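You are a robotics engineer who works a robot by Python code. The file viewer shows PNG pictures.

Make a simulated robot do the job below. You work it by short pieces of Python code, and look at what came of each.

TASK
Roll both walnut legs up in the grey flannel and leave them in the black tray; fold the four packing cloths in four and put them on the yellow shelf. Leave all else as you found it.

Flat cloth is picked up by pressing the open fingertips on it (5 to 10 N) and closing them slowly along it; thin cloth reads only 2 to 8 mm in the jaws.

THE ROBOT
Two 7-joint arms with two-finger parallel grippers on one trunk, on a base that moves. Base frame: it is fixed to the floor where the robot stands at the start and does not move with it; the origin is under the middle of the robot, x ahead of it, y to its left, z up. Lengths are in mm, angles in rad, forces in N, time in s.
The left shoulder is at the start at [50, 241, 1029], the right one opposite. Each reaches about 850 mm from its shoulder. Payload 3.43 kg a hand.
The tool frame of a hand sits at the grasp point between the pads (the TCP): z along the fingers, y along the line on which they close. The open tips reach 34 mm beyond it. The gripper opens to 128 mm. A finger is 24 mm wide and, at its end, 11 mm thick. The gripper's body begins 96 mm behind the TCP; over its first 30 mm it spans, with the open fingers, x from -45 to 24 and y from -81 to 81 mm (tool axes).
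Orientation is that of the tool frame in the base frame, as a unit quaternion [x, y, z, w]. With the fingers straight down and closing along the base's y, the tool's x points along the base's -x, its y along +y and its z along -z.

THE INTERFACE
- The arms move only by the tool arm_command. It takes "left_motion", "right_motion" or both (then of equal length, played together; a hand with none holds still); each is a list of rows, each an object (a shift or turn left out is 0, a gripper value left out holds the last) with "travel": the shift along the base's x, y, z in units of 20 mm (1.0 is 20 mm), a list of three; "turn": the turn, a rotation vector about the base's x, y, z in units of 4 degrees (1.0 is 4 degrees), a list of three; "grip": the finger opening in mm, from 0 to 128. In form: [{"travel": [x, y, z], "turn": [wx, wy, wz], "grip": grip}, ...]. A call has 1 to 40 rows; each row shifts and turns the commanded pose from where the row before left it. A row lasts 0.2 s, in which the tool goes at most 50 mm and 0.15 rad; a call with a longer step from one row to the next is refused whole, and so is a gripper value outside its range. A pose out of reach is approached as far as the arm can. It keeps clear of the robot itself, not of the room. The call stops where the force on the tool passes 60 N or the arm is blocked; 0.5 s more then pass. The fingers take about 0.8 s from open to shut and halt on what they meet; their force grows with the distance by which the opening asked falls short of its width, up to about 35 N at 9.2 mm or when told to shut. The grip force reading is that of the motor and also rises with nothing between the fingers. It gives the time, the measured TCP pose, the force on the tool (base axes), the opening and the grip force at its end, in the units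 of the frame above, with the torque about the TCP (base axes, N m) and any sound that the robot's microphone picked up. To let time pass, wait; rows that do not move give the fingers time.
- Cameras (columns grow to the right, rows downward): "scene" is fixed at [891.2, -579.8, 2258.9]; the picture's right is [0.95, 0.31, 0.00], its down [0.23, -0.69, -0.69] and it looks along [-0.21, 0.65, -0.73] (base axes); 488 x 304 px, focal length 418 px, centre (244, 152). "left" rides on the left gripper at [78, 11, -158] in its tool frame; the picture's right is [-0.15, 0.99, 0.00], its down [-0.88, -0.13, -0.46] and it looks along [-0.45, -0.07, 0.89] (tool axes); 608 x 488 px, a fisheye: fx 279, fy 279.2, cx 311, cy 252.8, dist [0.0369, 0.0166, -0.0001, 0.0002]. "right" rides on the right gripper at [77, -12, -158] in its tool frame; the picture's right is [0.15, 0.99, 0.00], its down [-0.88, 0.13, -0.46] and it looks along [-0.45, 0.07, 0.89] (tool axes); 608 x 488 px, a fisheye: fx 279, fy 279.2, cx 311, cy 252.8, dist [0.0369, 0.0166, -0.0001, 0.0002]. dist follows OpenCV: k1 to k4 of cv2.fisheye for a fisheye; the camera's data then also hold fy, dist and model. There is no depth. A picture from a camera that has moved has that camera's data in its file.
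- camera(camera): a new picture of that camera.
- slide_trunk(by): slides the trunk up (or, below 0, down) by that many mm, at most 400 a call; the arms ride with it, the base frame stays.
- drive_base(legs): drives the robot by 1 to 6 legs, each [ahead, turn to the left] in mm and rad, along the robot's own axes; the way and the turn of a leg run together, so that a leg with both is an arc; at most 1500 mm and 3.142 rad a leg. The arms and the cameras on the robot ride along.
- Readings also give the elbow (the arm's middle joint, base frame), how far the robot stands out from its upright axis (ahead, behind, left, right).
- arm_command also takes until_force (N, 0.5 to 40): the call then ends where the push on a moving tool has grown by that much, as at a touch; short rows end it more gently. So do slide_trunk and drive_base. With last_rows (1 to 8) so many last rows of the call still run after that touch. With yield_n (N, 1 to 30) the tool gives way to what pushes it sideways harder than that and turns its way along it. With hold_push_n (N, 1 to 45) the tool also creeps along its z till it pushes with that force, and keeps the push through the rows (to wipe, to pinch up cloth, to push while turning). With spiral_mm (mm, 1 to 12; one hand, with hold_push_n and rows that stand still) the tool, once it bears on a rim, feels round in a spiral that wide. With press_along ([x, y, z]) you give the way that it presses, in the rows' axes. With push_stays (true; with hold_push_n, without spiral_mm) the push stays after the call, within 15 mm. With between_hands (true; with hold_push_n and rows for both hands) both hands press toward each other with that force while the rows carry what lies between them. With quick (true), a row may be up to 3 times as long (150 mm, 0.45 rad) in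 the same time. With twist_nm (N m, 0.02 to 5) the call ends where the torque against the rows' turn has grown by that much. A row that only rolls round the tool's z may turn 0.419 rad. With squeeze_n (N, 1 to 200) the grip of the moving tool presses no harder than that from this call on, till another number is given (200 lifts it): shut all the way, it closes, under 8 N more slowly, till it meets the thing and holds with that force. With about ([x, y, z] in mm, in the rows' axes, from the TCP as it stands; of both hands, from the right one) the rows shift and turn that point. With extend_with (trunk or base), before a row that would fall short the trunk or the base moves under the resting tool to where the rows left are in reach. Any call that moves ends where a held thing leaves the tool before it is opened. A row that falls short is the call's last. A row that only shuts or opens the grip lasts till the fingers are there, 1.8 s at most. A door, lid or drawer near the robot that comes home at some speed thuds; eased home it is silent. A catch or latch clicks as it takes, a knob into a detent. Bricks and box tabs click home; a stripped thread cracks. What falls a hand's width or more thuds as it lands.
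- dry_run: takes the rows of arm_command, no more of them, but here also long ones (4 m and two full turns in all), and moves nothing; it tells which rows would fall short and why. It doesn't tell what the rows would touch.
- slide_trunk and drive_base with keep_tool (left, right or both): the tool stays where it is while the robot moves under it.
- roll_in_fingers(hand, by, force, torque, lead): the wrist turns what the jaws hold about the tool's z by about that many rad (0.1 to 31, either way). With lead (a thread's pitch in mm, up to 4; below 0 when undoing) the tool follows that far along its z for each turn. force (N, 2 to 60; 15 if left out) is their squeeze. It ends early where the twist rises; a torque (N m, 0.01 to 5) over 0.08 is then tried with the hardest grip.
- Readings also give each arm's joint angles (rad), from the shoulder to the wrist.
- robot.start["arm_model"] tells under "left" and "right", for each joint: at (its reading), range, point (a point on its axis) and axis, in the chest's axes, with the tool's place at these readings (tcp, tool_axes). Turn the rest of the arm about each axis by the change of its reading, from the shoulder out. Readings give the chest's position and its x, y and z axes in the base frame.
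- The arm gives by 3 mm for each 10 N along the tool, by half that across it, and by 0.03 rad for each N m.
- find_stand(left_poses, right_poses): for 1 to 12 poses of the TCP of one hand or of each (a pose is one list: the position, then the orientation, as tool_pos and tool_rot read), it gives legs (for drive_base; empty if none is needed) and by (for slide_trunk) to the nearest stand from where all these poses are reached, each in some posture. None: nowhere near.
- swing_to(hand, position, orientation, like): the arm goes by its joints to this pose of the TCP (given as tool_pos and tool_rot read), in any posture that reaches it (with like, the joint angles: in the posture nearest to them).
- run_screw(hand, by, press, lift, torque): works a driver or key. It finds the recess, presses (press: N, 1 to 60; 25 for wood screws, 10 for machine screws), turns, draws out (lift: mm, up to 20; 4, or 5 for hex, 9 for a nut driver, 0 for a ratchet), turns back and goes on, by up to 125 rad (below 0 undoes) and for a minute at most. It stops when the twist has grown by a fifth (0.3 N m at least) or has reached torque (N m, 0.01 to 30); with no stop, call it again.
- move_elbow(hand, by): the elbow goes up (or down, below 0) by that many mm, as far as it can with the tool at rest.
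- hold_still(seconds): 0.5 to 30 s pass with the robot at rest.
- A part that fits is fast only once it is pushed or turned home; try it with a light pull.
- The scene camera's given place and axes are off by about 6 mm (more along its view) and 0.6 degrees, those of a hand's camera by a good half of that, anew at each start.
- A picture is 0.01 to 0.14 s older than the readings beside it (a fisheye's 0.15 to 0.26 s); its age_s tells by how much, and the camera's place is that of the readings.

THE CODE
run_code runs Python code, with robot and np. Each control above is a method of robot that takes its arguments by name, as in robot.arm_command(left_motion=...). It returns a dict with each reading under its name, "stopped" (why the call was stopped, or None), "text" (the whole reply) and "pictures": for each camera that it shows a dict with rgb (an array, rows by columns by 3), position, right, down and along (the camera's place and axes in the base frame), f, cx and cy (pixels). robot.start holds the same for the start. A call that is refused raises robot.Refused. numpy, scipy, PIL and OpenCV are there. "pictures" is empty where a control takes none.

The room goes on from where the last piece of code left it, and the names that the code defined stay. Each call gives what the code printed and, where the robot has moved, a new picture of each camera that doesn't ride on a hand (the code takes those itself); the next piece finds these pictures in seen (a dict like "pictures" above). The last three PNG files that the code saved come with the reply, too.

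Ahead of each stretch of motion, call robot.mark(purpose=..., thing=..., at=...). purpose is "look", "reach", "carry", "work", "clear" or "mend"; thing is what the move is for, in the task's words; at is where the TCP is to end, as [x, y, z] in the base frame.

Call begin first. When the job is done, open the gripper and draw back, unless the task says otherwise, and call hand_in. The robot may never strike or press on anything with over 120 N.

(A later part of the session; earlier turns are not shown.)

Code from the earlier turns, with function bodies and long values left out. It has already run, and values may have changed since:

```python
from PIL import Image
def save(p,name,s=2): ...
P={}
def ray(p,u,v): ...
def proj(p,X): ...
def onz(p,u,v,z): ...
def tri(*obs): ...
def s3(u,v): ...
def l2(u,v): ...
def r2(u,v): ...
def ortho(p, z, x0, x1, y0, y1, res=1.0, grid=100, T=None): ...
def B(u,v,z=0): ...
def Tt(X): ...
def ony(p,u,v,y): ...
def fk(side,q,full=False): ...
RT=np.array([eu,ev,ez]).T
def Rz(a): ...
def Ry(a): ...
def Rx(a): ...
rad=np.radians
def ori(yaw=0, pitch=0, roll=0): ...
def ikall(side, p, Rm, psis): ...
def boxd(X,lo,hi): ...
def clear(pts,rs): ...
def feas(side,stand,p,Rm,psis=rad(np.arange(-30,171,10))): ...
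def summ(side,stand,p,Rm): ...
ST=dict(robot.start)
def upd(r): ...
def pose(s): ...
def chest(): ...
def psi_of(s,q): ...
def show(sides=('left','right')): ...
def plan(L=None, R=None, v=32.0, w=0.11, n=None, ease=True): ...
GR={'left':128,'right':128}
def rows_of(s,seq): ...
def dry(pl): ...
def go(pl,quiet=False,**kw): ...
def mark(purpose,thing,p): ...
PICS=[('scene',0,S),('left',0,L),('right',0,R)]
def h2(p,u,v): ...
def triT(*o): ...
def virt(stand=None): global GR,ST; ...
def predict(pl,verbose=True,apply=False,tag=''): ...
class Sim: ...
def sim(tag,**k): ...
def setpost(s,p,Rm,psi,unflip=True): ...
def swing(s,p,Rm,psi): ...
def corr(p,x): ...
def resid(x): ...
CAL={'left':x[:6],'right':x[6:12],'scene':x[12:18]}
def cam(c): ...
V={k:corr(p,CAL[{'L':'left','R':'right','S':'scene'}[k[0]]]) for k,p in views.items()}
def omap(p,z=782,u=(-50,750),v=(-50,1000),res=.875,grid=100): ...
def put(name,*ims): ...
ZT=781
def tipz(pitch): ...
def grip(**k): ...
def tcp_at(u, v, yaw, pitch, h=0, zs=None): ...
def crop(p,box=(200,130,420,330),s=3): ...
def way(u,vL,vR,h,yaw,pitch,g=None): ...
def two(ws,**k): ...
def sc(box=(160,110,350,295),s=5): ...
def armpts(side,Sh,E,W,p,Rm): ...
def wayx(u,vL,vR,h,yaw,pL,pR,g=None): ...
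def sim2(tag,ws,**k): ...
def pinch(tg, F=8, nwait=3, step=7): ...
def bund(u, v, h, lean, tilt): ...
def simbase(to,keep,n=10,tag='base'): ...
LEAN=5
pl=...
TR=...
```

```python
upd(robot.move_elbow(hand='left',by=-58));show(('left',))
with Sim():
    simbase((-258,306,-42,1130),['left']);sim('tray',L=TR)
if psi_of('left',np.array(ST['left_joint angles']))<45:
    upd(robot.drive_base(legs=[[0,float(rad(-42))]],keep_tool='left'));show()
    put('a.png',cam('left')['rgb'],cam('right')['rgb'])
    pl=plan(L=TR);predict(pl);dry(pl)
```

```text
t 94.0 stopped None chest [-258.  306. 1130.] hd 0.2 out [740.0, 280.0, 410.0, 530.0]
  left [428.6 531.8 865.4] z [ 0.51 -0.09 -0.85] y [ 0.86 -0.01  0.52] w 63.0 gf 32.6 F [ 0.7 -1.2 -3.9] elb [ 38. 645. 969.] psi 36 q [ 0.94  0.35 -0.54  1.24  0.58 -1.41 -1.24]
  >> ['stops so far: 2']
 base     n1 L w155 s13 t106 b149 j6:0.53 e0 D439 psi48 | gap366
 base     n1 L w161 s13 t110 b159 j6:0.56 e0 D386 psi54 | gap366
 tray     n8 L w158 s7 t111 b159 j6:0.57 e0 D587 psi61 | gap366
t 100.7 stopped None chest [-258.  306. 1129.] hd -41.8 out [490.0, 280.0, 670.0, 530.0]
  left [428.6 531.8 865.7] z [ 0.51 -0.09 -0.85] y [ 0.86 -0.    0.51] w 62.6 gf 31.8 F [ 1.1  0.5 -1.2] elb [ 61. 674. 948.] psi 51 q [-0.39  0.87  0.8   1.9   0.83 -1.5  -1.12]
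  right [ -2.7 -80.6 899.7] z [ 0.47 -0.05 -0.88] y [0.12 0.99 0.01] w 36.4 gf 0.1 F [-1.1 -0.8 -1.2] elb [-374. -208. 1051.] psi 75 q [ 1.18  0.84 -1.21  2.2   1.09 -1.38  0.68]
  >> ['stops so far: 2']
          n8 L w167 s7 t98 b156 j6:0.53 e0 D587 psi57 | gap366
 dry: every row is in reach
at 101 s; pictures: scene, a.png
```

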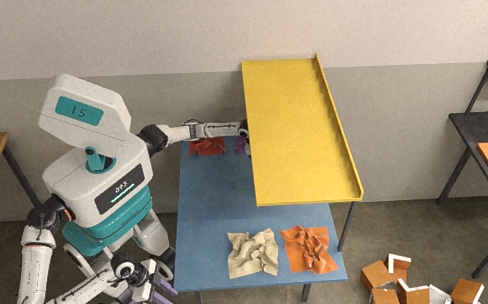

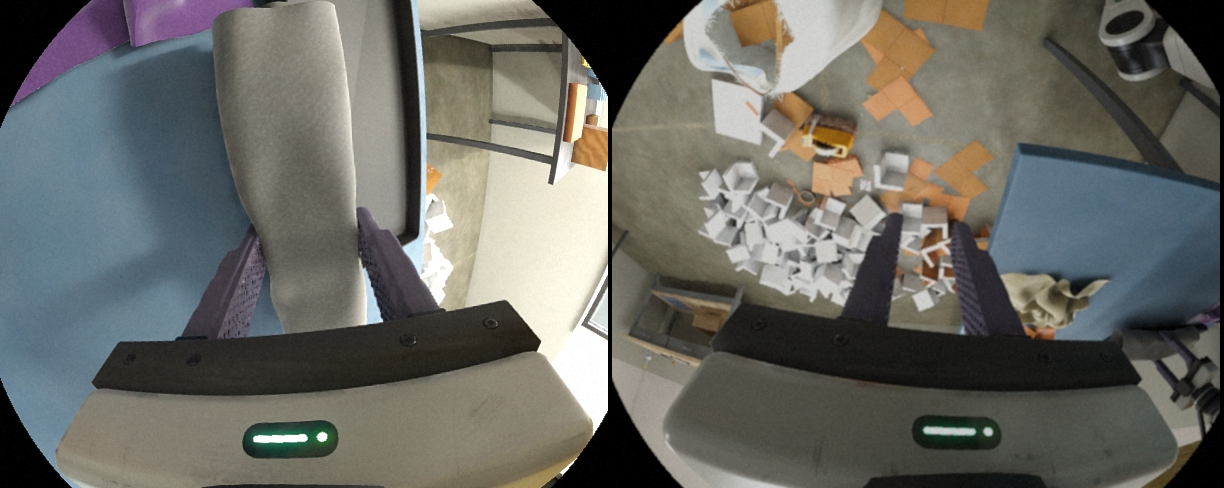

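```python
Lp=[corr(p,CAL['left']) for c,t,p in PICS if c=='left' and 82<t<84][0]
ims=[omap(p,803,(450,660),(400,860),.8,50) for p in (V['L2'],V['L5'],Lp,P['left'])]
Image.fromarray(np.vstack([np.hstack(ims[:2]),np.hstack(ims[2:])])).save('a.png')
put('b.png',crop(P['right'],(470,280,608,420),7))
```

```text
at 101 s; pictures: a.png, b.png
```

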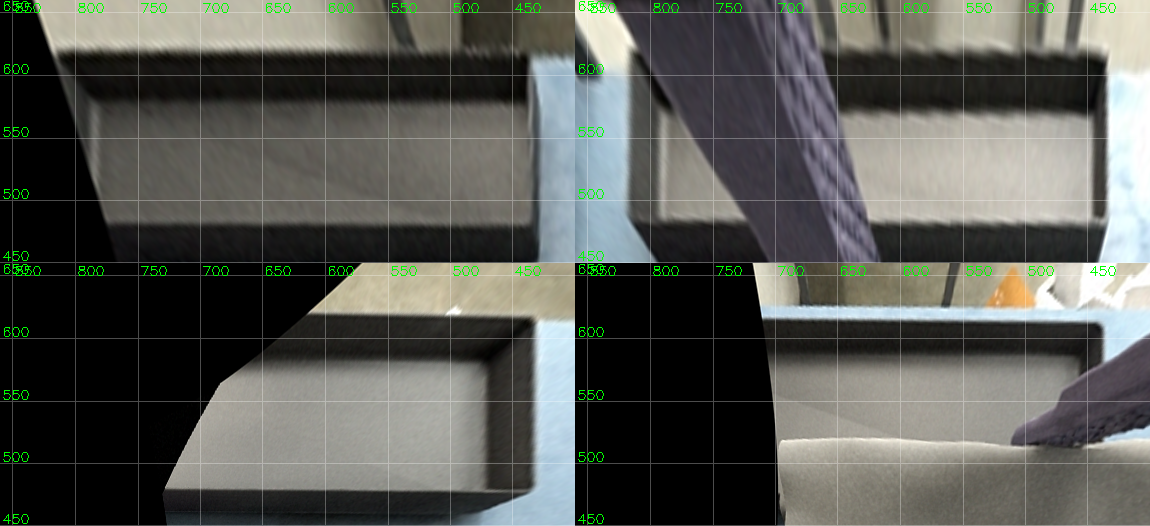

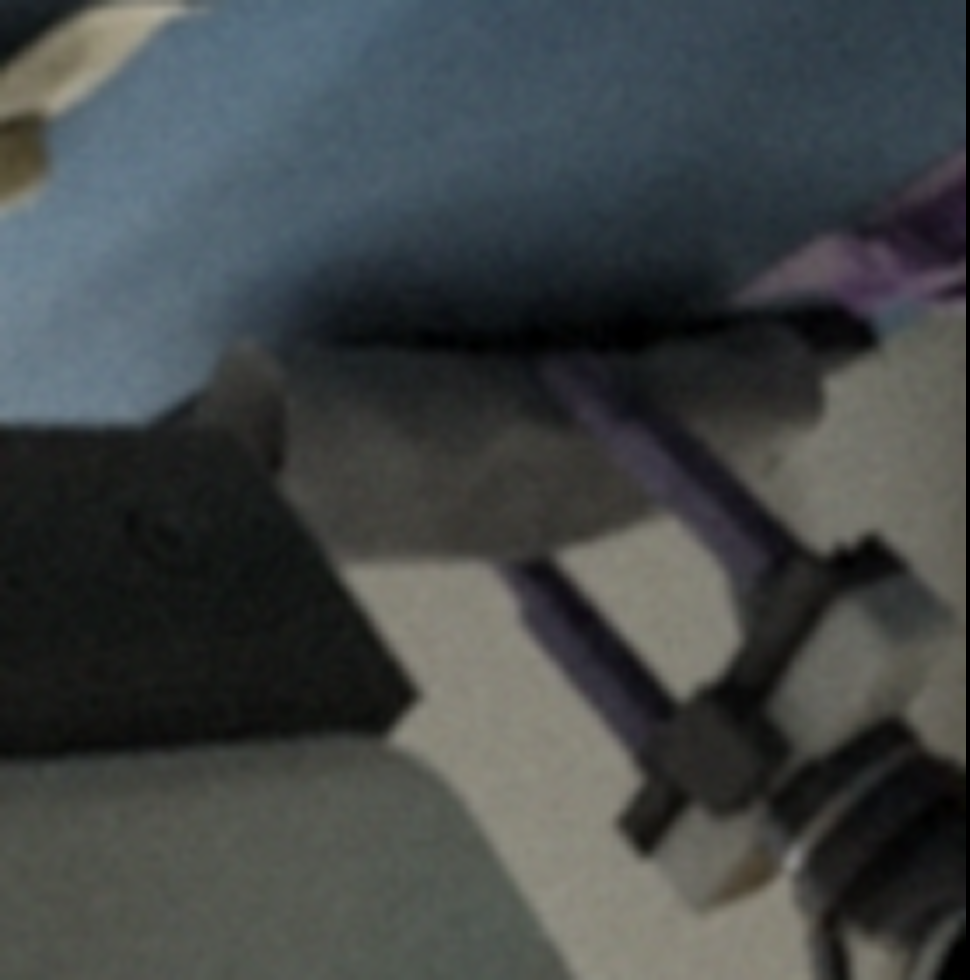

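```python
TR=[bund(462,575,58,LEAN,33),bund(486,610,53,LEAN,26),bund(511,614,40,LEAN,15),bund(534,614,31,LEAN,14),bund(549,614,22,LEAN,14),bund(555,614,14,LEAN,13)]
pl=plan(L=TR,v=[22,20,14,10,8,6]);predict(pl)
if dry(pl):
    mark('carry','flannel roll',TR[-1][0]);go(pl)
    put('a.png',cam('left')['rgb'],crop(cam('right'),(470,280,608,420),3))
```

```text
n15 L w164 s-6 t98 b156 j6:0.52 e0 D591 psi55 | gap366
 dry: every row is in reach
t 103.9 stopped None chest [-258.  306. 1129.] hd -41.8 out [490.0, 280.0, 840.0, 530.0]
  left [549.3 615.8 835.2] z [ 0.22 -0.09 -0.97] y [0.97 0.   0.23] w 62.6 gf 32.0 F [ 0.4 -4.5  2.5] elb [ 198.  606. 1049.] psi 54 q [ 0.68  1.19 -0.14  0.66  1.04 -1.44 -1.63]
  >> ["left joints allow a turn about the tool's z of: [1.396, -4.712]", 'stops so far: 2']
at 104 s; pictures: scene, a.png
```

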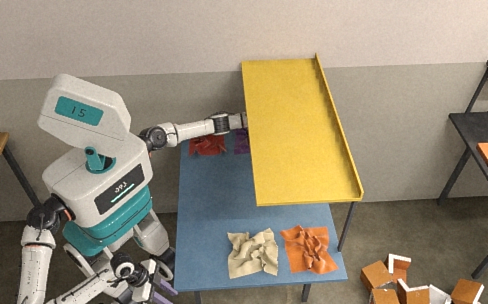

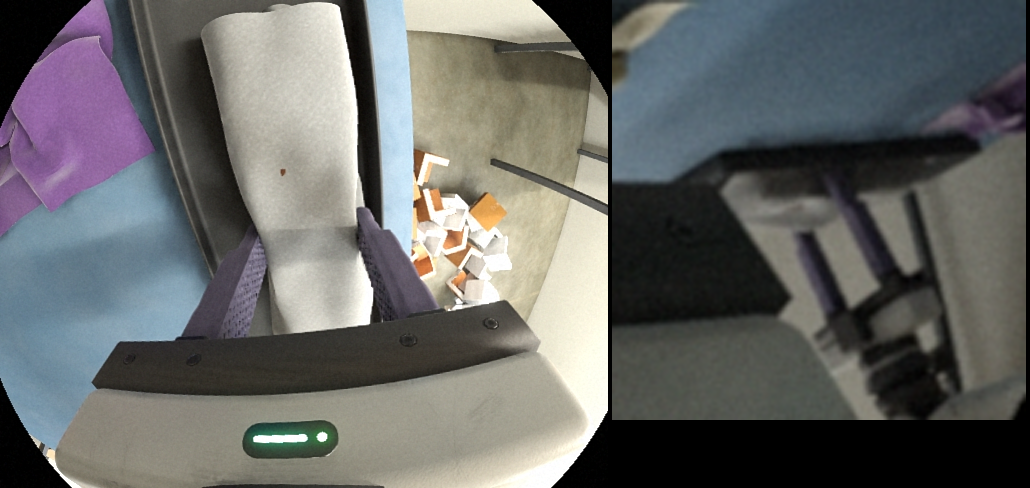

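```python
mark('clear','flannel roll',(430,600,880));grip(left=76)
p_,R_=pose('left')
def tl(t):return Ry(-rad(t))@ori(-90,LEAN)
pl=plan(L=[(p_+[-4,0,17],tl(15),76),(p_+[-15,0,34],tl(24),84),(p_+[-34,0,46],tl(33),84),((450,600,888),tl(37),84)],v=[8,12,16,26])
predict(pl);go(pl)
put('a.png',cam('left')['rgb'],omap(P['left'],815,(450,660),(400,860),.7,50))
```

```text
t 104.6 stopped None chest [-258.  306. 1129.] hd -41.8 out [490.0, 280.0, 840.0, 530.0]
  left [549.7 616.5 833.1] z [ 0.23 -0.09 -0.97] y [0.97 0.   0.23] w 76.0 gf 0.1 F [ 1.6 -2.5 -0.3] elb [ 198.  605. 1048.] psi 54 q [ 0.68  1.18 -0.14  0.65  1.03 -1.44 -1.64]
  >> ["left joints allow a turn about the tool's z of: [1.396, -4.712]", 'stops so far: 2']
          n10 L w147 s-2 t116 b158 j6:0.57 e0 D588 psi53 | gap366
t 107.2 stopped None chest [-258.  306. 1128.] hd -41.8 out [490.0, 280.0, 740.0, 530.0]
  left [449.8 599.6 889.1] z [ 0.6  -0.09 -0.8 ] y [ 0.8 -0.   0.6] w 83.9 gf 0.1 F [0.8 0.  0.9] elb [ 42. 692. 958.] psi 50 q [-0.51  0.86  1.01  1.81  0.9  -1.37 -1.3 ]
  >> ["left joints allow a turn about the tool's z of: [1.92, -6.283]", 'stops so far: 2']
at 107 s; pictures: scene, a.png
```

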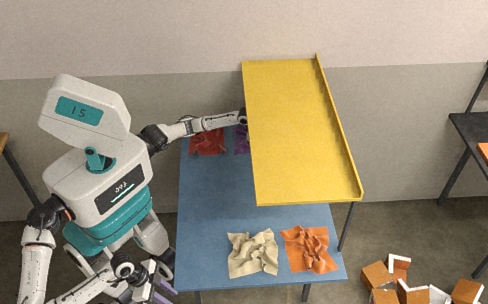

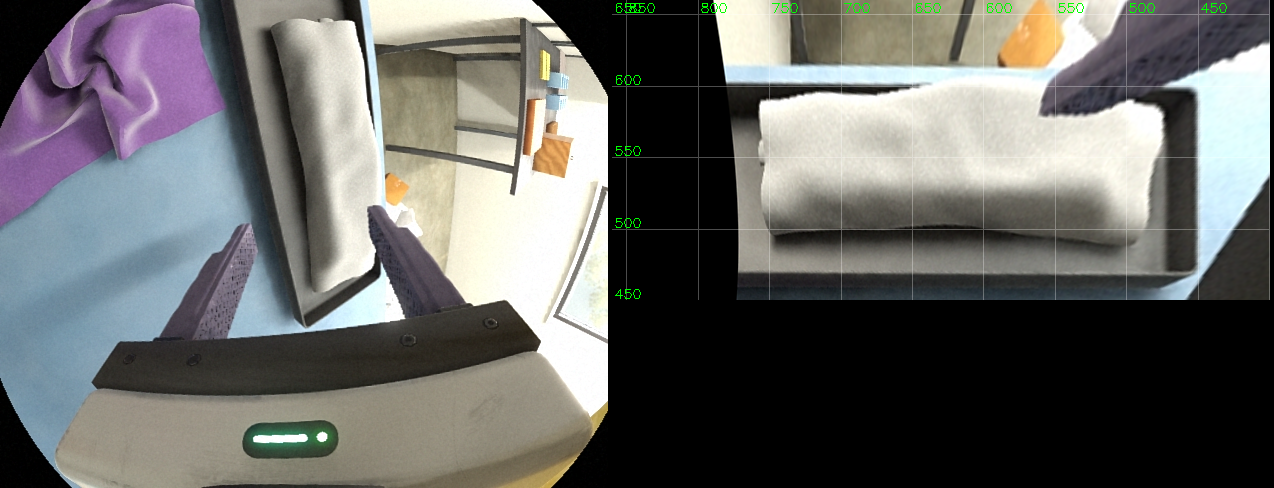

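```python
put('a.png',crop(P['left'],(220,0,420,330),4))
put('b.png',crop(cam('right'),(470,280,608,420),7))
```

```text
at 107 s; pictures: a.png, b.png
```

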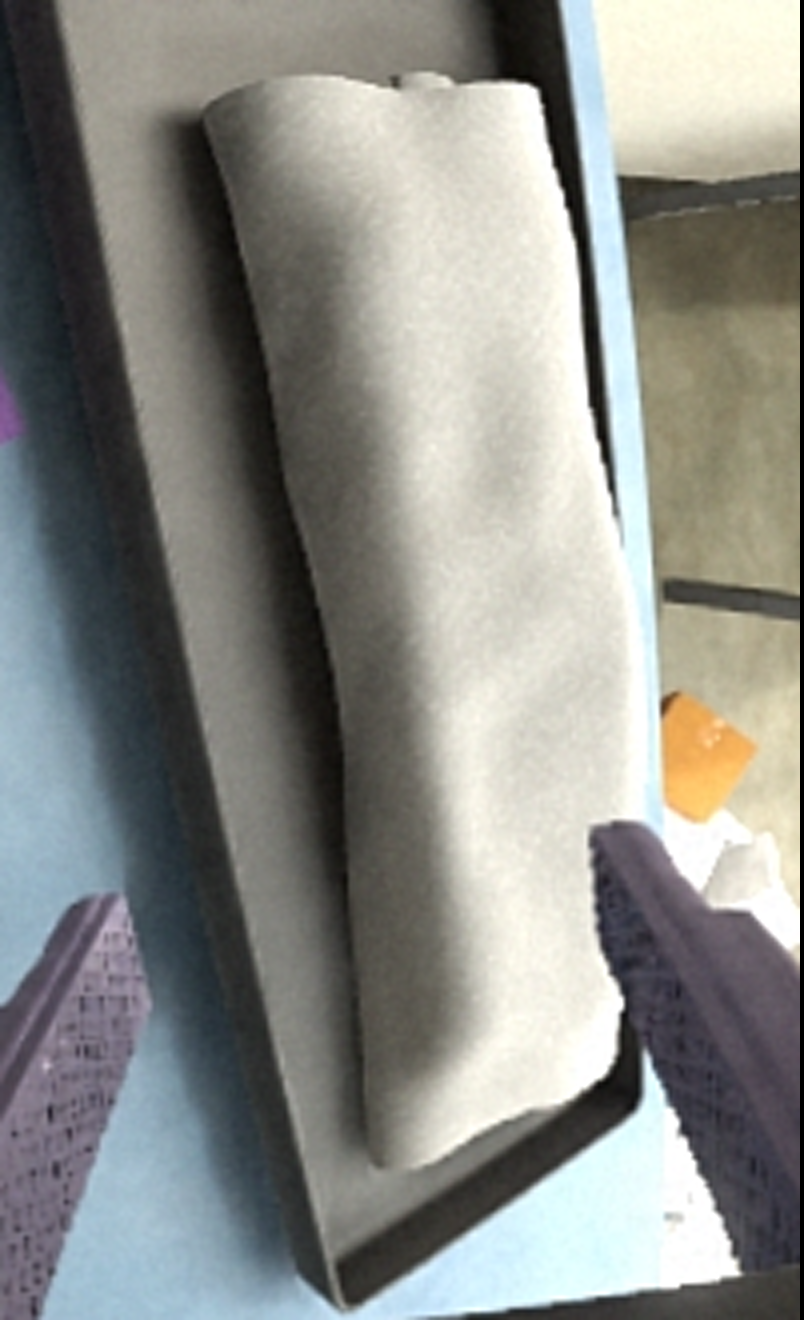

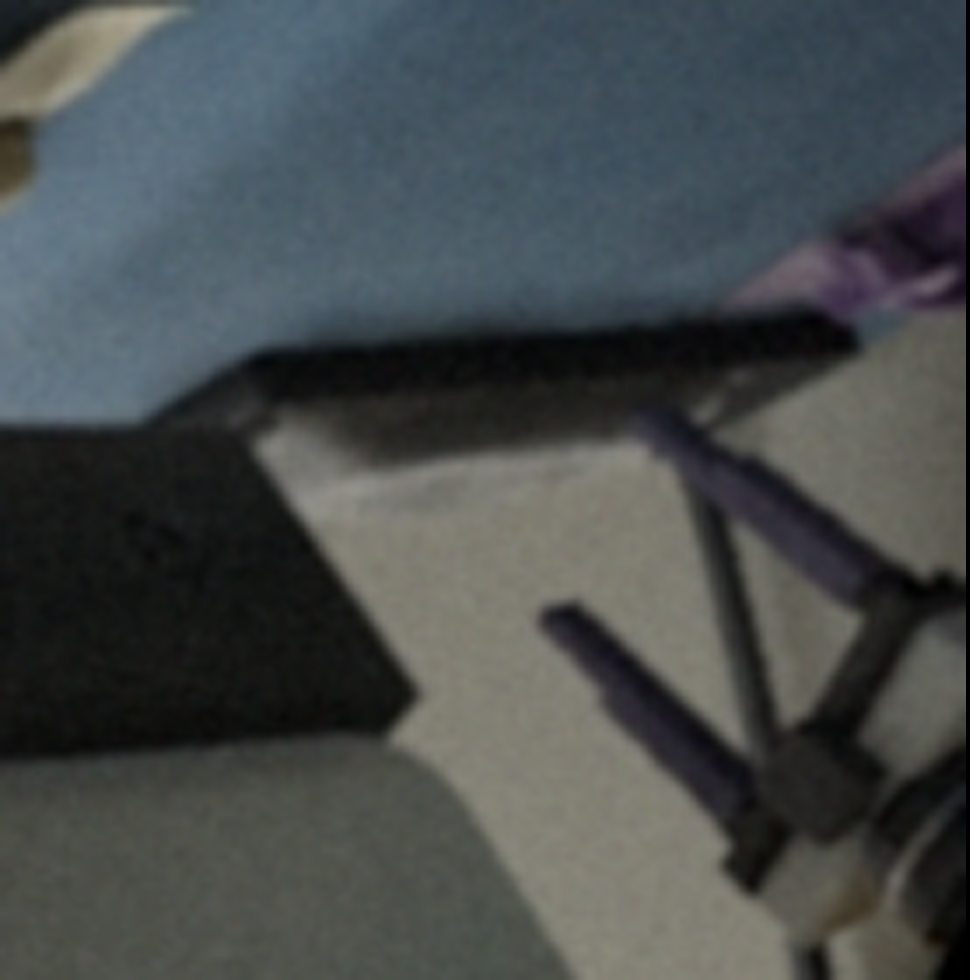

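```python
def inchest(p,Rm,hd_to):
    # pose now, which becomes (p,Rm) after the base turns on the spot to hd_to
    C,Rc=chest();D=Rc@Rz(-rad(hd_to));return (C+D@(np.array(p,float)-C),D@Rm)
HD=-6
def stepA():return plan(L=[((330,470,890),Ry(-rad(22))@ori(-90,8),30),((222,235,880),ori(-90,8),30)],R=[(*inchest((205,90,895),ori(55,18),HD),30),(*inchest((222,35,880),ori(88,8),HD),30)],v=34,w=.125)
with Sim():
    predict(stepA(),apply=True,tag='A');simbase((-258,306,HD,1130),['left'])
    sim('down',L=[((228,210,816),ori(-90,0))],R=[((226,44,816),ori(90,0))])
    sim('lift',L=[((200,240,900),ori(-90,3)),((110,400,1085),Ry(-rad(20))@ori(-90,10))],R=[((200,65,900),ori(90,3)),((110,200,1085),Ry(-rad(20))@ori(90,10))])
    sim('lay',L=[((90,410,1030),Ry(-rad(10))@ori(-90,10)),((215,410,900),ori(-90,10)),((120,410,825),ori(-90,0))],R=[((90,190,1030),Ry(-rad(10))@ori(90,10)),((215,190,900),ori(90,10)),((120,190,825),ori(90,0))])
Rr1=[corr(p,CAL['right']) for c,t,p in PICS if c=='right' and 86<t<88][0]
put('a.png',omap(Rr1,785,(170,430),(-10,270),.4,20),omap(V['L2'],785,(170,430),(-10,270),.4,20))
```

```text
A        n15 L w153 s-2 t104 b151 j6:0.09 e0 D398 psi56 | R w764 s353 t193 b140 j4:0.34 e0 D459 psi78 | gap366
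 base     n1 L w320 s33 t123 b104 j6:0.06 e0 D413 psi49 | gap273
 base     n1 L w316 s33 t150 b57 j6:0.14 e0 D489 psi49 | gap139
 down     n4 L w316 s35 t112 b36 j6:0.15 e0 D533 psi52 | R w796 s63 t112 b130 j6:0.41 e0 D466 psi81 | gap62
 lift     n13 L w154 s46 t125 b39 j6:0.02 e0 D525 psi69 | R w689 s55 t125 b89 j6:0.22 e0 D461 psi78 | gap67
 lay      n13 L w127 s41 t121 b61 j6:0.04 e0 D406 psi71 | R w673 s41 t121 b83 j6:0.23 e0 D455 psi79 | gap116
at 107 s; pictures: a.png
```

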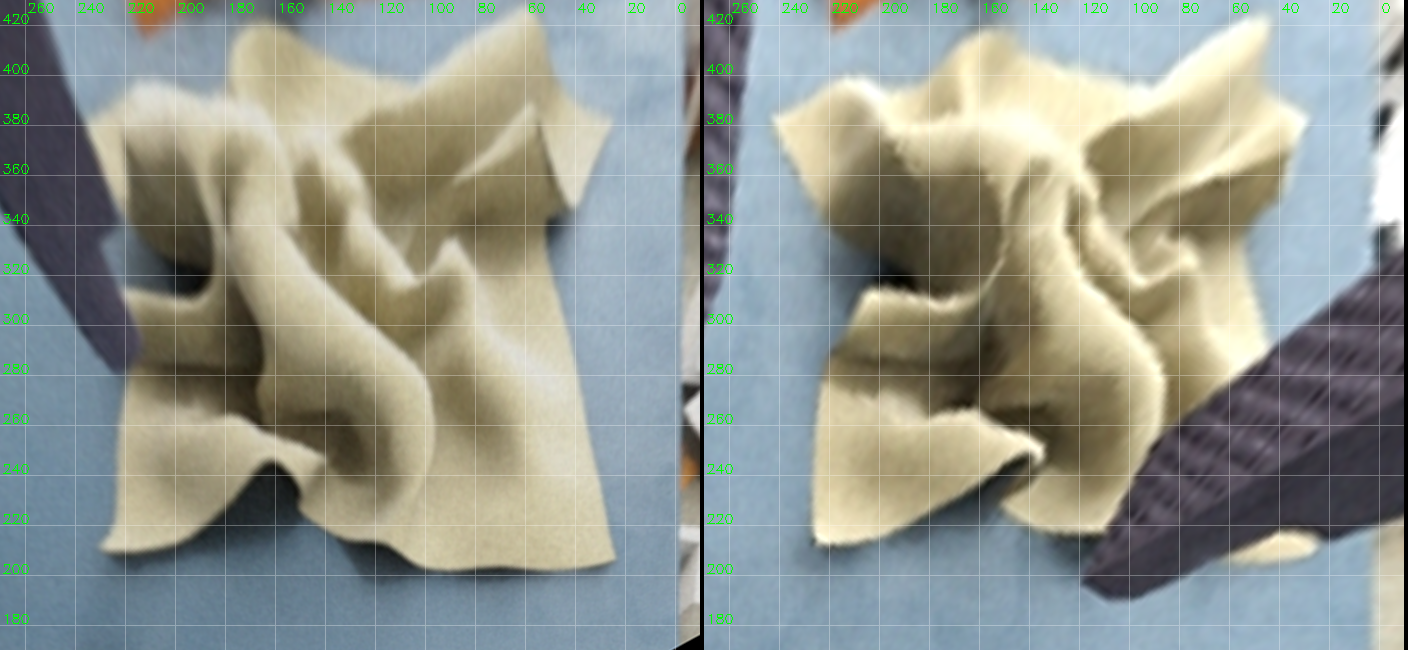

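```python
def ok(pl,smin=-8,wmin=8,jmin=0.015,tag=''):
    import io,contextlib,re
    f=io.StringIO()
    with contextlib.redirect_stdout(f):predict(pl,tag=tag)
    t=f.getvalue();print(t,end='')
    w=min(map(int,re.findall(r' w(-?\d+)',t)));s=min(map(int,re.findall(r' s(-?\d+)',t)));e=max(map(int,re.findall(r' e(\d+)',t)));g=int(re.findall(r'gap(-?\d+)',t)[0]);tb=min(map(int,re.findall(r' t(-?\d+)',t)))
    good=w>=wmin and s>=smin and e<=3 and g>5 and tb>5 and dry(pl)
    if not good:print('  NOT RUN')
    return good
def run(pl,purpose,thing,**k):
    kw={x:k.pop(x) for x in list(k) if x in('smin','wmin')}
    if not ok(pl,**kw):raise SystemExit('plan refused')
    mark(purpose,thing,next(iter(pl.values()))[-1][0]);r=go(pl,**k)
    if r['stopped'] and 'until_force' not in k:raise SystemExit('stopped')
    return r
run(stepA(),'reach','cream packing cloth')
upd(robot.drive_base(legs=[[0,float(rad(HD+41.8))]],keep_tool='left'));show()
put('a.png',cam('left')['rgb'],cam('right')['rgb']);put('b.png',omap(P['left'],786,(170,300),(150,280),.25,10),omap(P['right'],785,(170,300),(-10,120),.25,10))
```

```text
n15 L w153 s-2 t104 b151 j6:0.09 e0 D398 psi56 | R w764 s353 t193 b140 j4:0.34 e0 D459 psi78 | gap366
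 dry: every row is in reach
t 110.7 stopped None chest [-258.  306. 1130.] hd -41.8 out [570.0, 280.0, 570.0, 510.0]
  left [222.1 234.9 879.7] z [-0.   -0.14 -0.99] y [ 1. -0. -0.] w 29.5 gf 0.1 F [ 0.8 -0.3 -0.5] elb [ 210.  550. 1010.] psi 64 q [ 0.76  0.99 -0.65  2.1   1.3  -1.8   0.02]
  right [ -27.  -194.9  880.3] z [ 0.09  0.11 -0.99] y [-0.79  0.61  0.  ] w 30.2 gf 0.0 F [-0.1  0.1 -2.1] elb [-345. -211. 1077.] psi 77 q [ 1.32  0.77 -1.25  1.58  1.5  -1.62 -0.87]
  >> ["left joints allow a turn about the tool's z of: [2.967, -2.967]", "right joints allow a turn about the tool's z of: [3.84, -2.094]", 'stops so far: 2']
t 116.4 stopped None chest [-258.  306. 1130.] hd -6.1 out [580.0, 280.0, 320.0, 510.0]
  left [223.  234.8 879.1] z [-0.01 -0.14 -0.99] y [ 1.   -0.   -0.01] w 29.5 gf 0.1 F [ 2.   0.4 -0.5] elb [ 105.  524. 1014.] psi 54 q [ 1.16  0.1  -1.04  1.41  1.11 -1.81 -0.36]
  right [222.4  35.3 879.8] z [ 0.    0.14 -0.99] y [-1.    0.03  0.  ] w 30.2 gf 0.1 F [ 0.9  0.7 -1.2] elb [ -26. -163. 1075.] psi 77 q [ 1.31  0.76 -1.25  1.57  1.49 -1.62 -0.87]
  >> ['stops so far: 2']
at 116 s; pictures: scene, a.png, b.png
```

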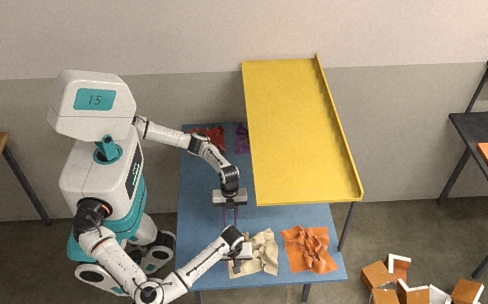

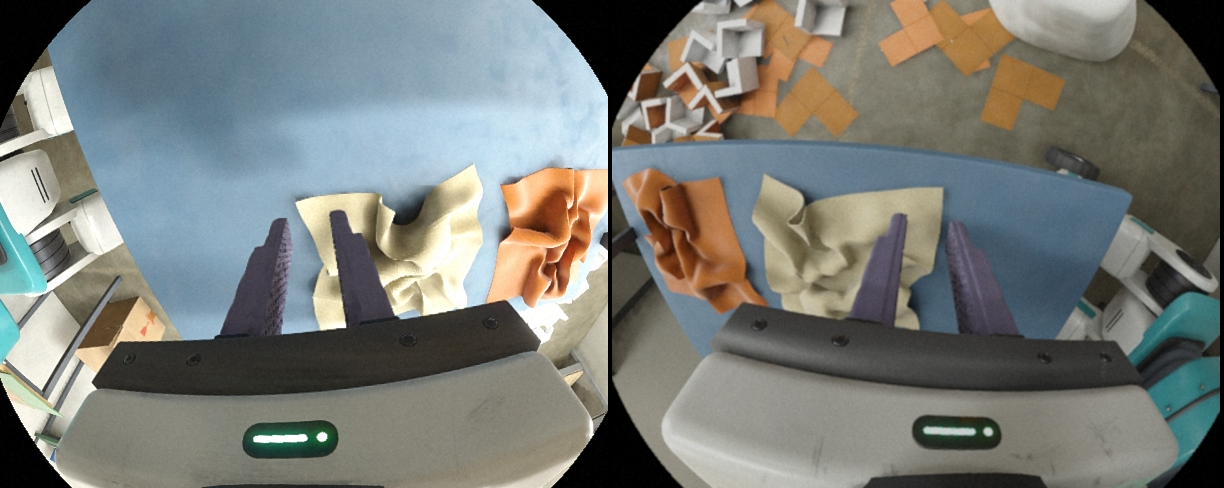

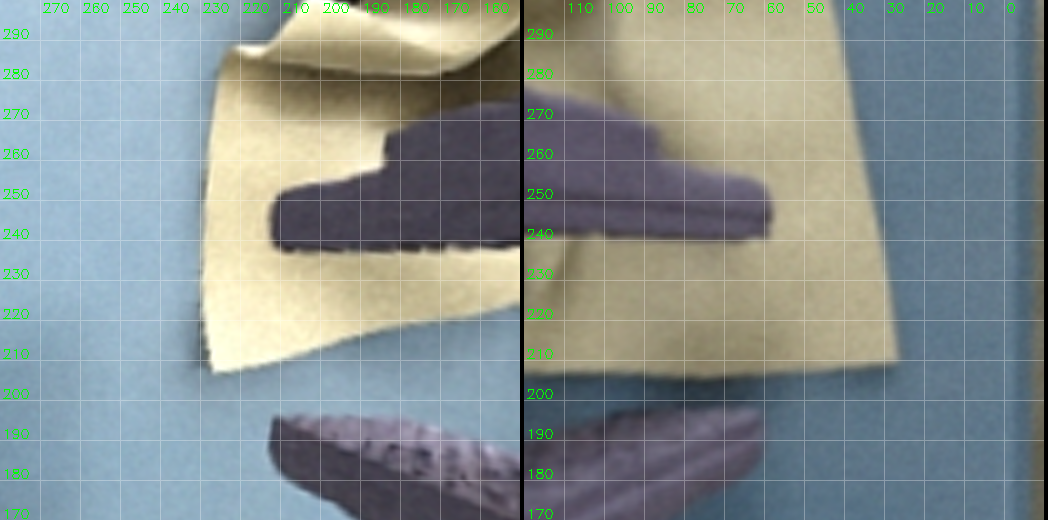

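```python
pl=plan(L=[((229,216,842),ori(-90,2),30),((230,213,822),ori(-90,0),30)],R=[((227,44,842),ori(90,2),30),((228,45,822),ori(90,0),30)],v=[22,10])
run(pl,'reach','cream packing cloth',quiet=True)
mark('work','cream packing cloth',(230,213,815))
pinch({'left':(230,213,816),'right':(228,45,816)})
put('a.png',crop(cam('left')),crop(cam('right')))
```

```text
n6 L w317 s32 t118 b42 j6:0.20 e0 D532 psi57 | R w796 s58 t118 b129 j6:0.39 e0 D468 psi80 | gap64
 dry: every row is in reach
t 121.4 stopped None chest [-259.  306. 1130.] hd -6.1 out [580.0, 280.0, 300.0, 480.0]
  left [230.5 211.9 815.8] z [ 0. -0. -1.] y [1. 0. 0.] w 7.2 gf 29.2 F [-0.5 -1.1  7.3] elb [  96.  478. 1009.] psi 57 q [ 1.14 -0.04 -1.16  1.15  1.   -1.74 -0.41]
  right [228.2  45.8 815.7] z [ 0.01  0.   -1.  ] y [-1.    0.   -0.01] w 0.0 gf 26.8 F [-0.5 -1.3  8.8] elb [ -10. -140. 1053.] psi 79 q [ 1.25  0.66 -1.35  1.53  1.31 -1.58 -0.84]
  >> ["left joints allow a turn about the tool's z of: [2.618, -3.142]", "right joints allow a turn about the tool's z of: [4.014, -2.094]", 'stops so far: 2']
at 121 s; pictures: scene, a.png
```

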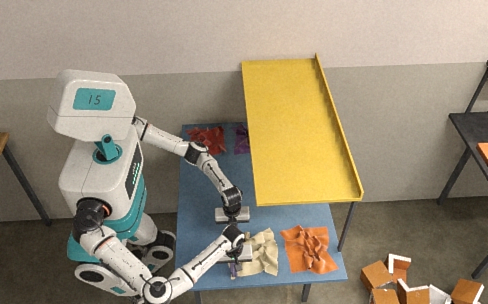

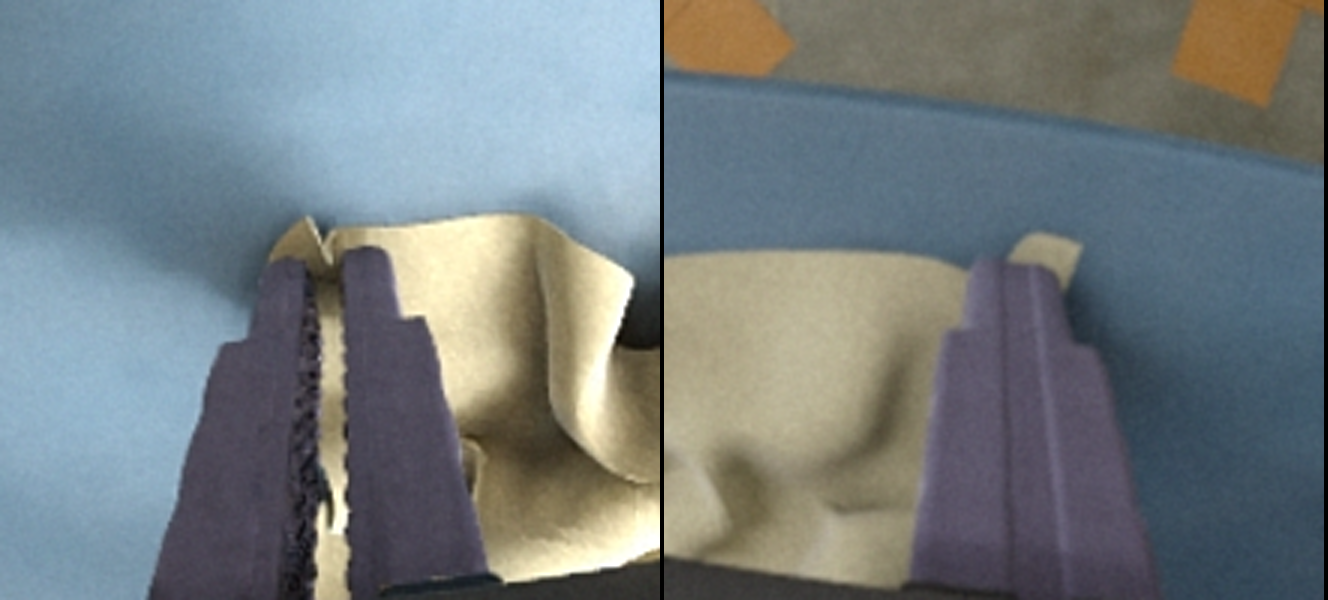

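```python
def rel(d,g=None):
    out={}
    for s,l in d.items():
        p,Rm=pose(s);out[s]=[(p+np.array(x,float),Rm,GR[s] if g is None else g) for x in l]
    return out
l=[[0,0,3],[0,0,6],[0,0,11],[-2,3,22],[-8,10,38],[-14,18,50]]
run(rel({'left':l,'right':l}),'work','cream packing cloth')
put('a.png',cam('left')['rgb'],cam('right')['rgb'])
```

```text
n6 L w316 s42 t115 b41 j6:0.13 e0 D533 psi56 | R w796 s49 t114 b128 j6:0.33 e0 D468 psi78 | gap63
 dry: every row is in reach
t 122.6 stopped stopped in row 5 (right hand): the held thing left the tool; the commanded pose is now the measured one chest [-258.  306. 1130.] hd -6.1 out [570.0, 280.0, 300.0, 490.0]
  left [228.3 216.3 833.2] z [ 0.  0. -1.] y [1. 0. 0.] w 2.2 gf 12.1 F [ 2.4  0.2 -1.9] elb [ 100.  482. 1014.] psi 57 q [ 1.16 -0.03 -1.14  1.19  1.01 -1.79 -0.39]
  right [224.9  49.3 835.3] z [ 0.  0. -1.] y [-1. -0. -0.] w 0.0 gf 27.4 F [ 0.3 -0.3 -0.1] elb [  -8. -141. 1060.] psi 78 q [ 1.28  0.67 -1.33  1.56  1.34 -1.62 -0.82]
  >> ["left joints allow a turn about the tool's z of: [2.618, -3.665]", "right joints allow a turn about the tool's z of: [4.014, -2.094]", 'stops so far: 2', 'stopped in row 5 (right hand): the held thing left the tool; the commanded pose is now the measured one']
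Traceback (most recent call last):
  File "code58", line 8, in <module>
    run(rel({'left':l,'right':l}),'work','cream packing cloth')
    ~~~^^^^^^^^^^^^^^^^^^^^^^^^^^^^^^^^^^^^^^^^^^^^^^^^^^^^^^^^
  File "code56", line 15, in run
    if r['stopped'] and 'until_force' not in k:raise SystemExit('stopped')
                                               ^^^^^^^^^^^^^^^^^^^^^^^^^^^
SystemExit: stopped
at 123 s; pictures: scene
```

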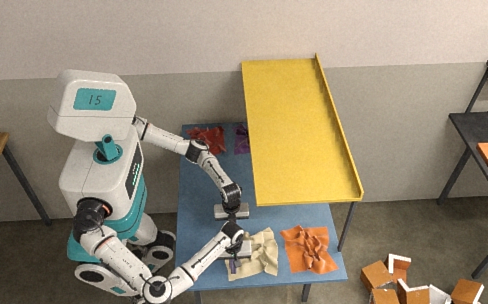

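```python
put('a.png',crop(cam('left')),crop(cam('right')));put('b.png',P['left']['rgb'],P['right']['rgb'])
put('c.png',omap(P['left'],786,(170,300),(150,280),.25,10),omap(P['right'],785,(170,300),(-10,120),.25,10))
```

```text
at 123 s; pictures: a.png, b.png, c.png
```

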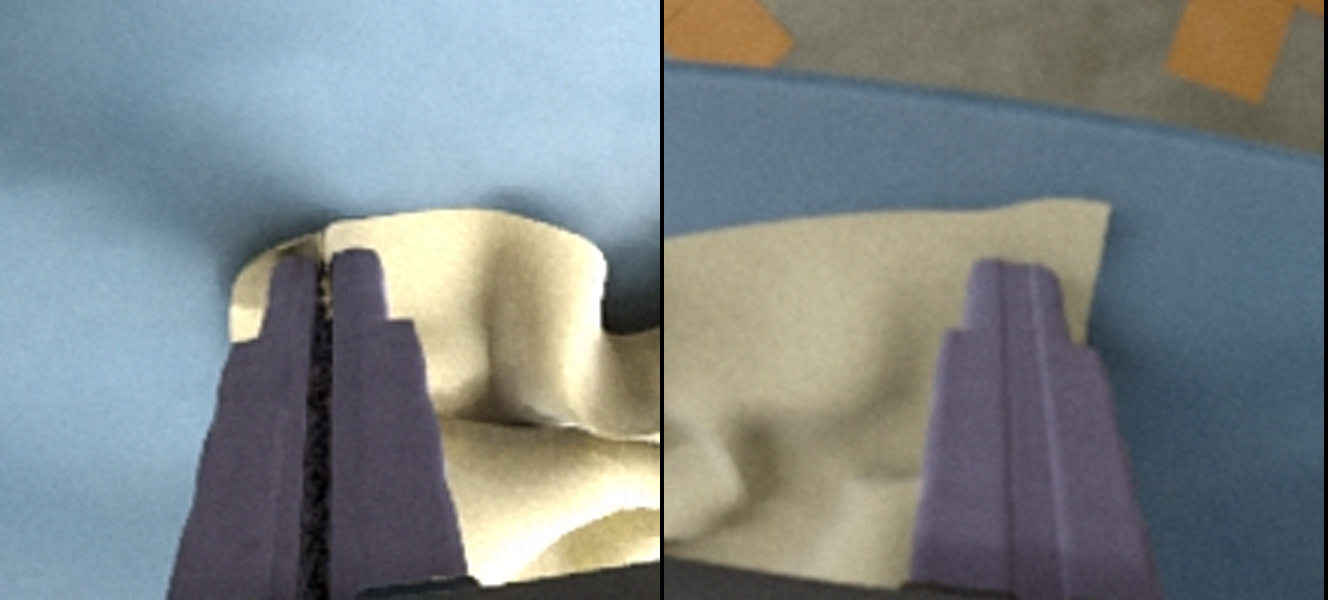

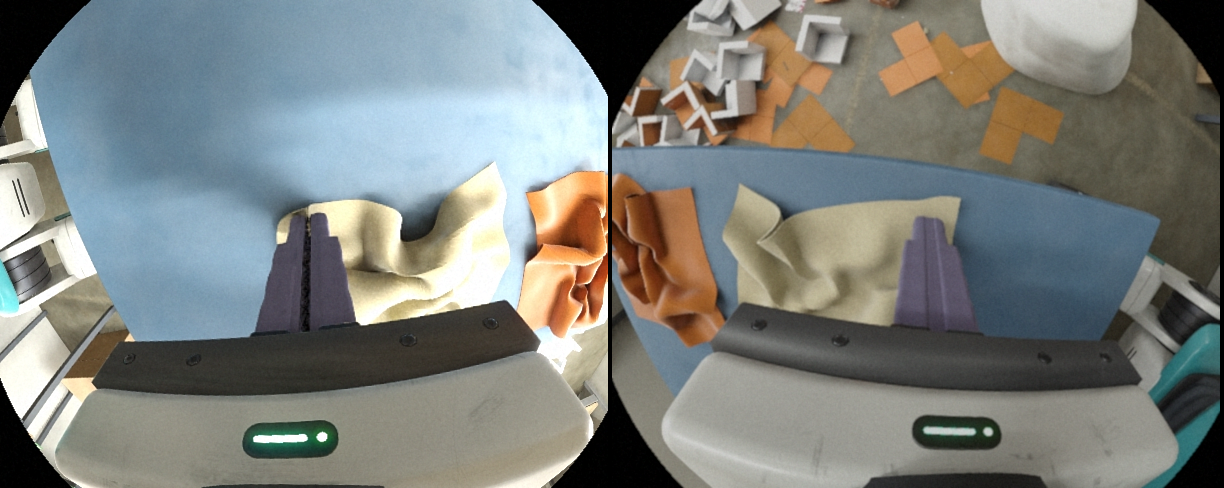

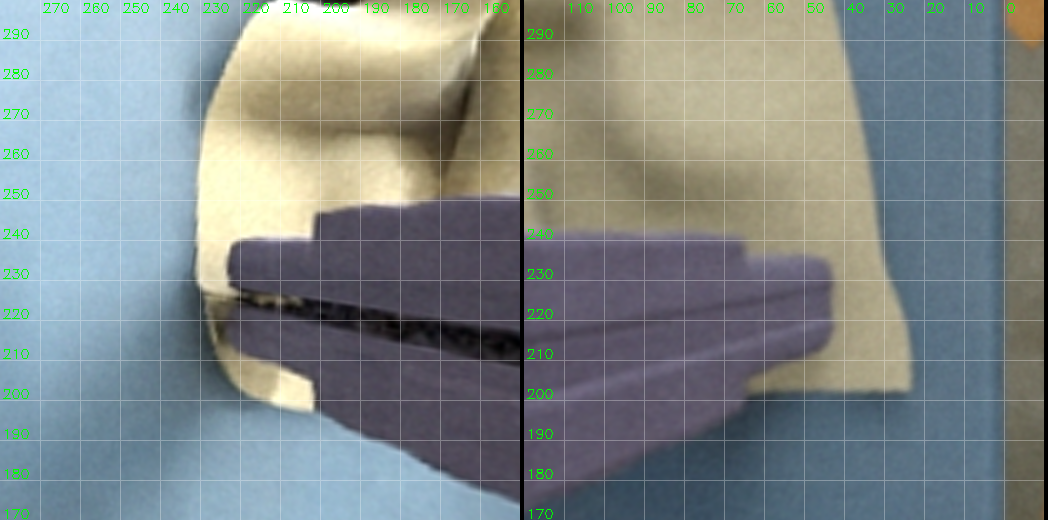

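```python
def pinch(tg,F=9,nwait=3,step=5):
    out={};n=int(np.ceil((max(GR[s] for s in tg)-12)/step))
    for s,p in tg.items():
        d=np.array(p,float)-pose(s)[0];g=GR[s]
        rows=[{'travel':(RT@(d*[1,1,.6])/20).tolist()},{'travel':(RT@(d*[0,0,.4])/20).tolist()}]+[{} for _ in range(nwait)]
        rows+=[{'grip':float(x)} for x in list(np.linspace(g,12,n+1)[1:])+[0]]+[{}]
        out[s+'_motion']=rows
    upd(robot.arm_command(**out,hold_push_n=F,press_along=[0,0,-1]))
    for s in tg:GR[s]=0
    show(tuple(tg))
GR['left']=1
pl=plan(R=[((229,44,833),ori(90,0),36),((231,42,822),ori(90,0),36)],L=[(None,None,0),(None,None,0)],v=6)
run(pl,'mend','cream packing cloth')
pinch({'right':(231,42,816)})
put('a.png',crop(cam('left')),crop(cam('right')))
```

```text
n5 L w316 s47 t129 b43 j6:0.22 e0 D527 psi57 | R w796 s57 t118 b128 j6:0.39 e0 D471 psi79 | gap65
 dry: every row is in reach
t 123.8 stopped None chest [-258.  306. 1130.] hd -6.1 out [580.0, 280.0, 300.0, 490.0]
  left [228.4 216.3 833.4] z [ 0.  0. -1.] y [1. 0. 0.] w 2.2 gf 12.5 F [ 1.1 -0.1 -2.5] elb [ 100.  482. 1014.] psi 57 q [ 1.16 -0.03 -1.14  1.19  1.02 -1.79 -0.39]
  right [231.1  41.9 822.3] z [ 0.  0. -1.] y [-1. -0. -0.] w 36.0 gf 0.0 F [-0.6 -0.3  0.5] elb [  -9. -140. 1055.] psi 79 q [ 1.26  0.67 -1.33  1.52  1.32 -1.59 -0.86]
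  >> ["left joints allow a turn about the tool's z of: [2.618, -3.665]", "right joints allow a turn about the tool's z of: [4.014, -2.094]", 'stops so far: 2']
t 128.2 stopped None chest [-259.  306. 1130.] hd -6.1 out [580.0, 280.0, 300.0, 480.0]
  right [232.3  43.1 816. ] z [ 0.01  0.   -1.  ] y [-1.   -0.   -0.01] w 2.2 gf 34.1 F [ 2.9 -1.   9.1] elb [  -9. -139. 1052.] psi 79 q [ 1.24  0.66 -1.33  1.51  1.31 -1.58 -0.86]
  >> ["right joints allow a turn about the tool's z of: [4.014, -2.094]", 'stops so far: 2']
at 128 s; pictures: scene, a.png
```

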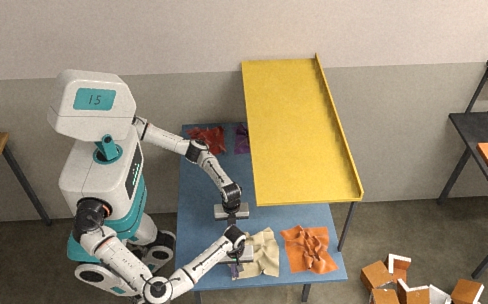

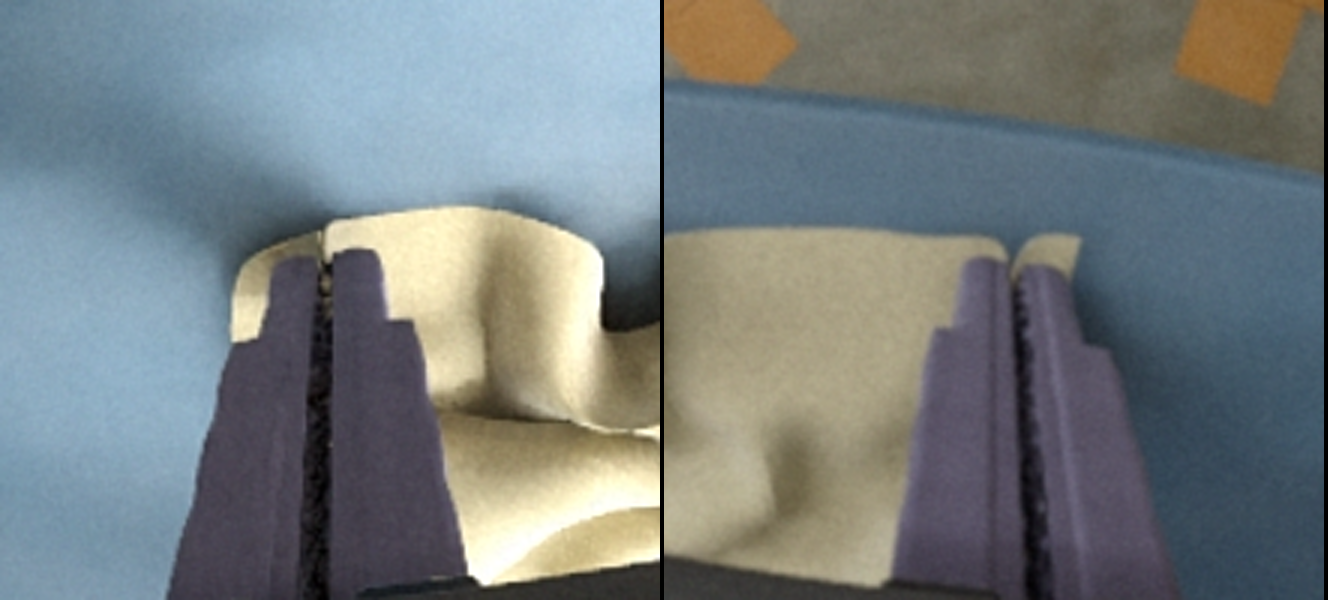

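```python
def hh(u,vc,sep,h,tilt=0,lean=0,yaw=0,g=None):
    # two hands on one hem: tip centres at u, vc+-sep/2, h above the table; tilt>0: fingers point to +u
    out=[]
    for sg in(1,-1):
        Rm=Rz(rad(yaw))@Ry(-rad(tilt))@ori(-90*sg,lean);tip=np.array([u,vc,ZT+h])+Rz(rad(yaw))@np.array([0,sg*sep/2,0])
        out.append((tip-34*Rm[:,2],Rm,g))
    return tuple(out)
pl=two([hh(230,131,174,22),hh(205,160,182,70,6),hh(150,240,192,135,16),hh(115,290,196,165,22)],v=[8,22,30,28])
with Sim():
    predict(pl,apply=True);virt((-258,306,HD,1229))
    sim2('lay',[hh(85,290,220,215,16),hh(140,290,220,160,8),hh(205,290,220,105,0)])
    sim2('fold',[hh(170,290,220,85),hh(125,290,220,10)])
run(pl,'work','cream packing cloth')
upd(robot.slide_trunk(by=99));show()
put('a.png',cam('left')['rgb'],cam('right')['rgb']);put('b.png',sc((130,110,350,304),5))
```

```text
n14 L w184 s44 t130 b43 j6:0.02 e0 D528 psi77 | R w671 s55 t114 b66 j6:0.13 e0 D471 psi78 | gap70
 lay      n9 L w150 s48 t216 b36 j6:0.03 e0 D419 psi76 | R w675 s48 t216 b59 j6:0.14 e0 D460 psi76 | gap100
 fold     n6 L w155 s61 t121 b118 j6:0.36 e0 D408 psi76 | R w683 s61 t121 b101 j6:0.38 e0 D449 psi77 | gap116
          n14 L w184 s44 t130 b43 j6:0.02 e0 D528 psi77 | R w671 s55 t114 b66 j6:0.13 e0 D471 psi78 | gap70
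 dry: every row is in reach
t 131.6 stopped None chest [-258.  306. 1126.] hd -6.1 out [400.0, 280.0, 470.0, 440.0]
  left [102.3 387.8 977.4] z [ 0.37  0.01 -0.93] y [ 0.93 -0.    0.37] w 2.2 gf 12.5 F [ 1.7 -1.2 -1.1] elb [  94.  676. 1168.] psi 91 q [ 1.72  0.62 -1.41  2.4   1.47 -1.77  0.28]
  right [100.9 190.7 972.5] z [ 0.37 -0.01 -0.93] y [-0.93  0.   -0.37] w 2.2 gf 35.0 F [-0.4 -1.1 -2. ] elb [  29. -105. 1148.] psi 87 q [ 1.64  0.52 -1.37  2.29  1.39 -1.74  0.05]
  >> ["left joints allow a turn about the tool's z of: [3.316, -2.618]", "right joints allow a turn about the tool's z of: [2.967, -2.967]", 'stops so far: 2']
t 133.4 stopped None chest [-258.  306. 1229.] hd -6.1 out [400.0, 280.0, 470.0, 440.0]
  left [ 102.5  388.  1074.7] z [ 0.37  0.   -0.93] y [ 0.93 -0.    0.37] w 2.2 gf 12.7 F [1.3 0.6 0.5] elb [  94.  676. 1267.] psi 91 q [ 1.7   0.62 -1.42  2.4   1.45 -1.76  0.28]
  right [ 100.9  190.8 1070.4] z [ 0.36 -0.   -0.93] y [-0.93  0.   -0.36] w 2.2 gf 35.3 F [-0.2 -1.3 -1. ] elb [  29. -105. 1246.] psi 86 q [ 1.62  0.52 -1.37  2.29  1.37 -1.75  0.05]
  >> ['stops so far: 2']
at 134 s; pictures: scene, a.png, b.png
```

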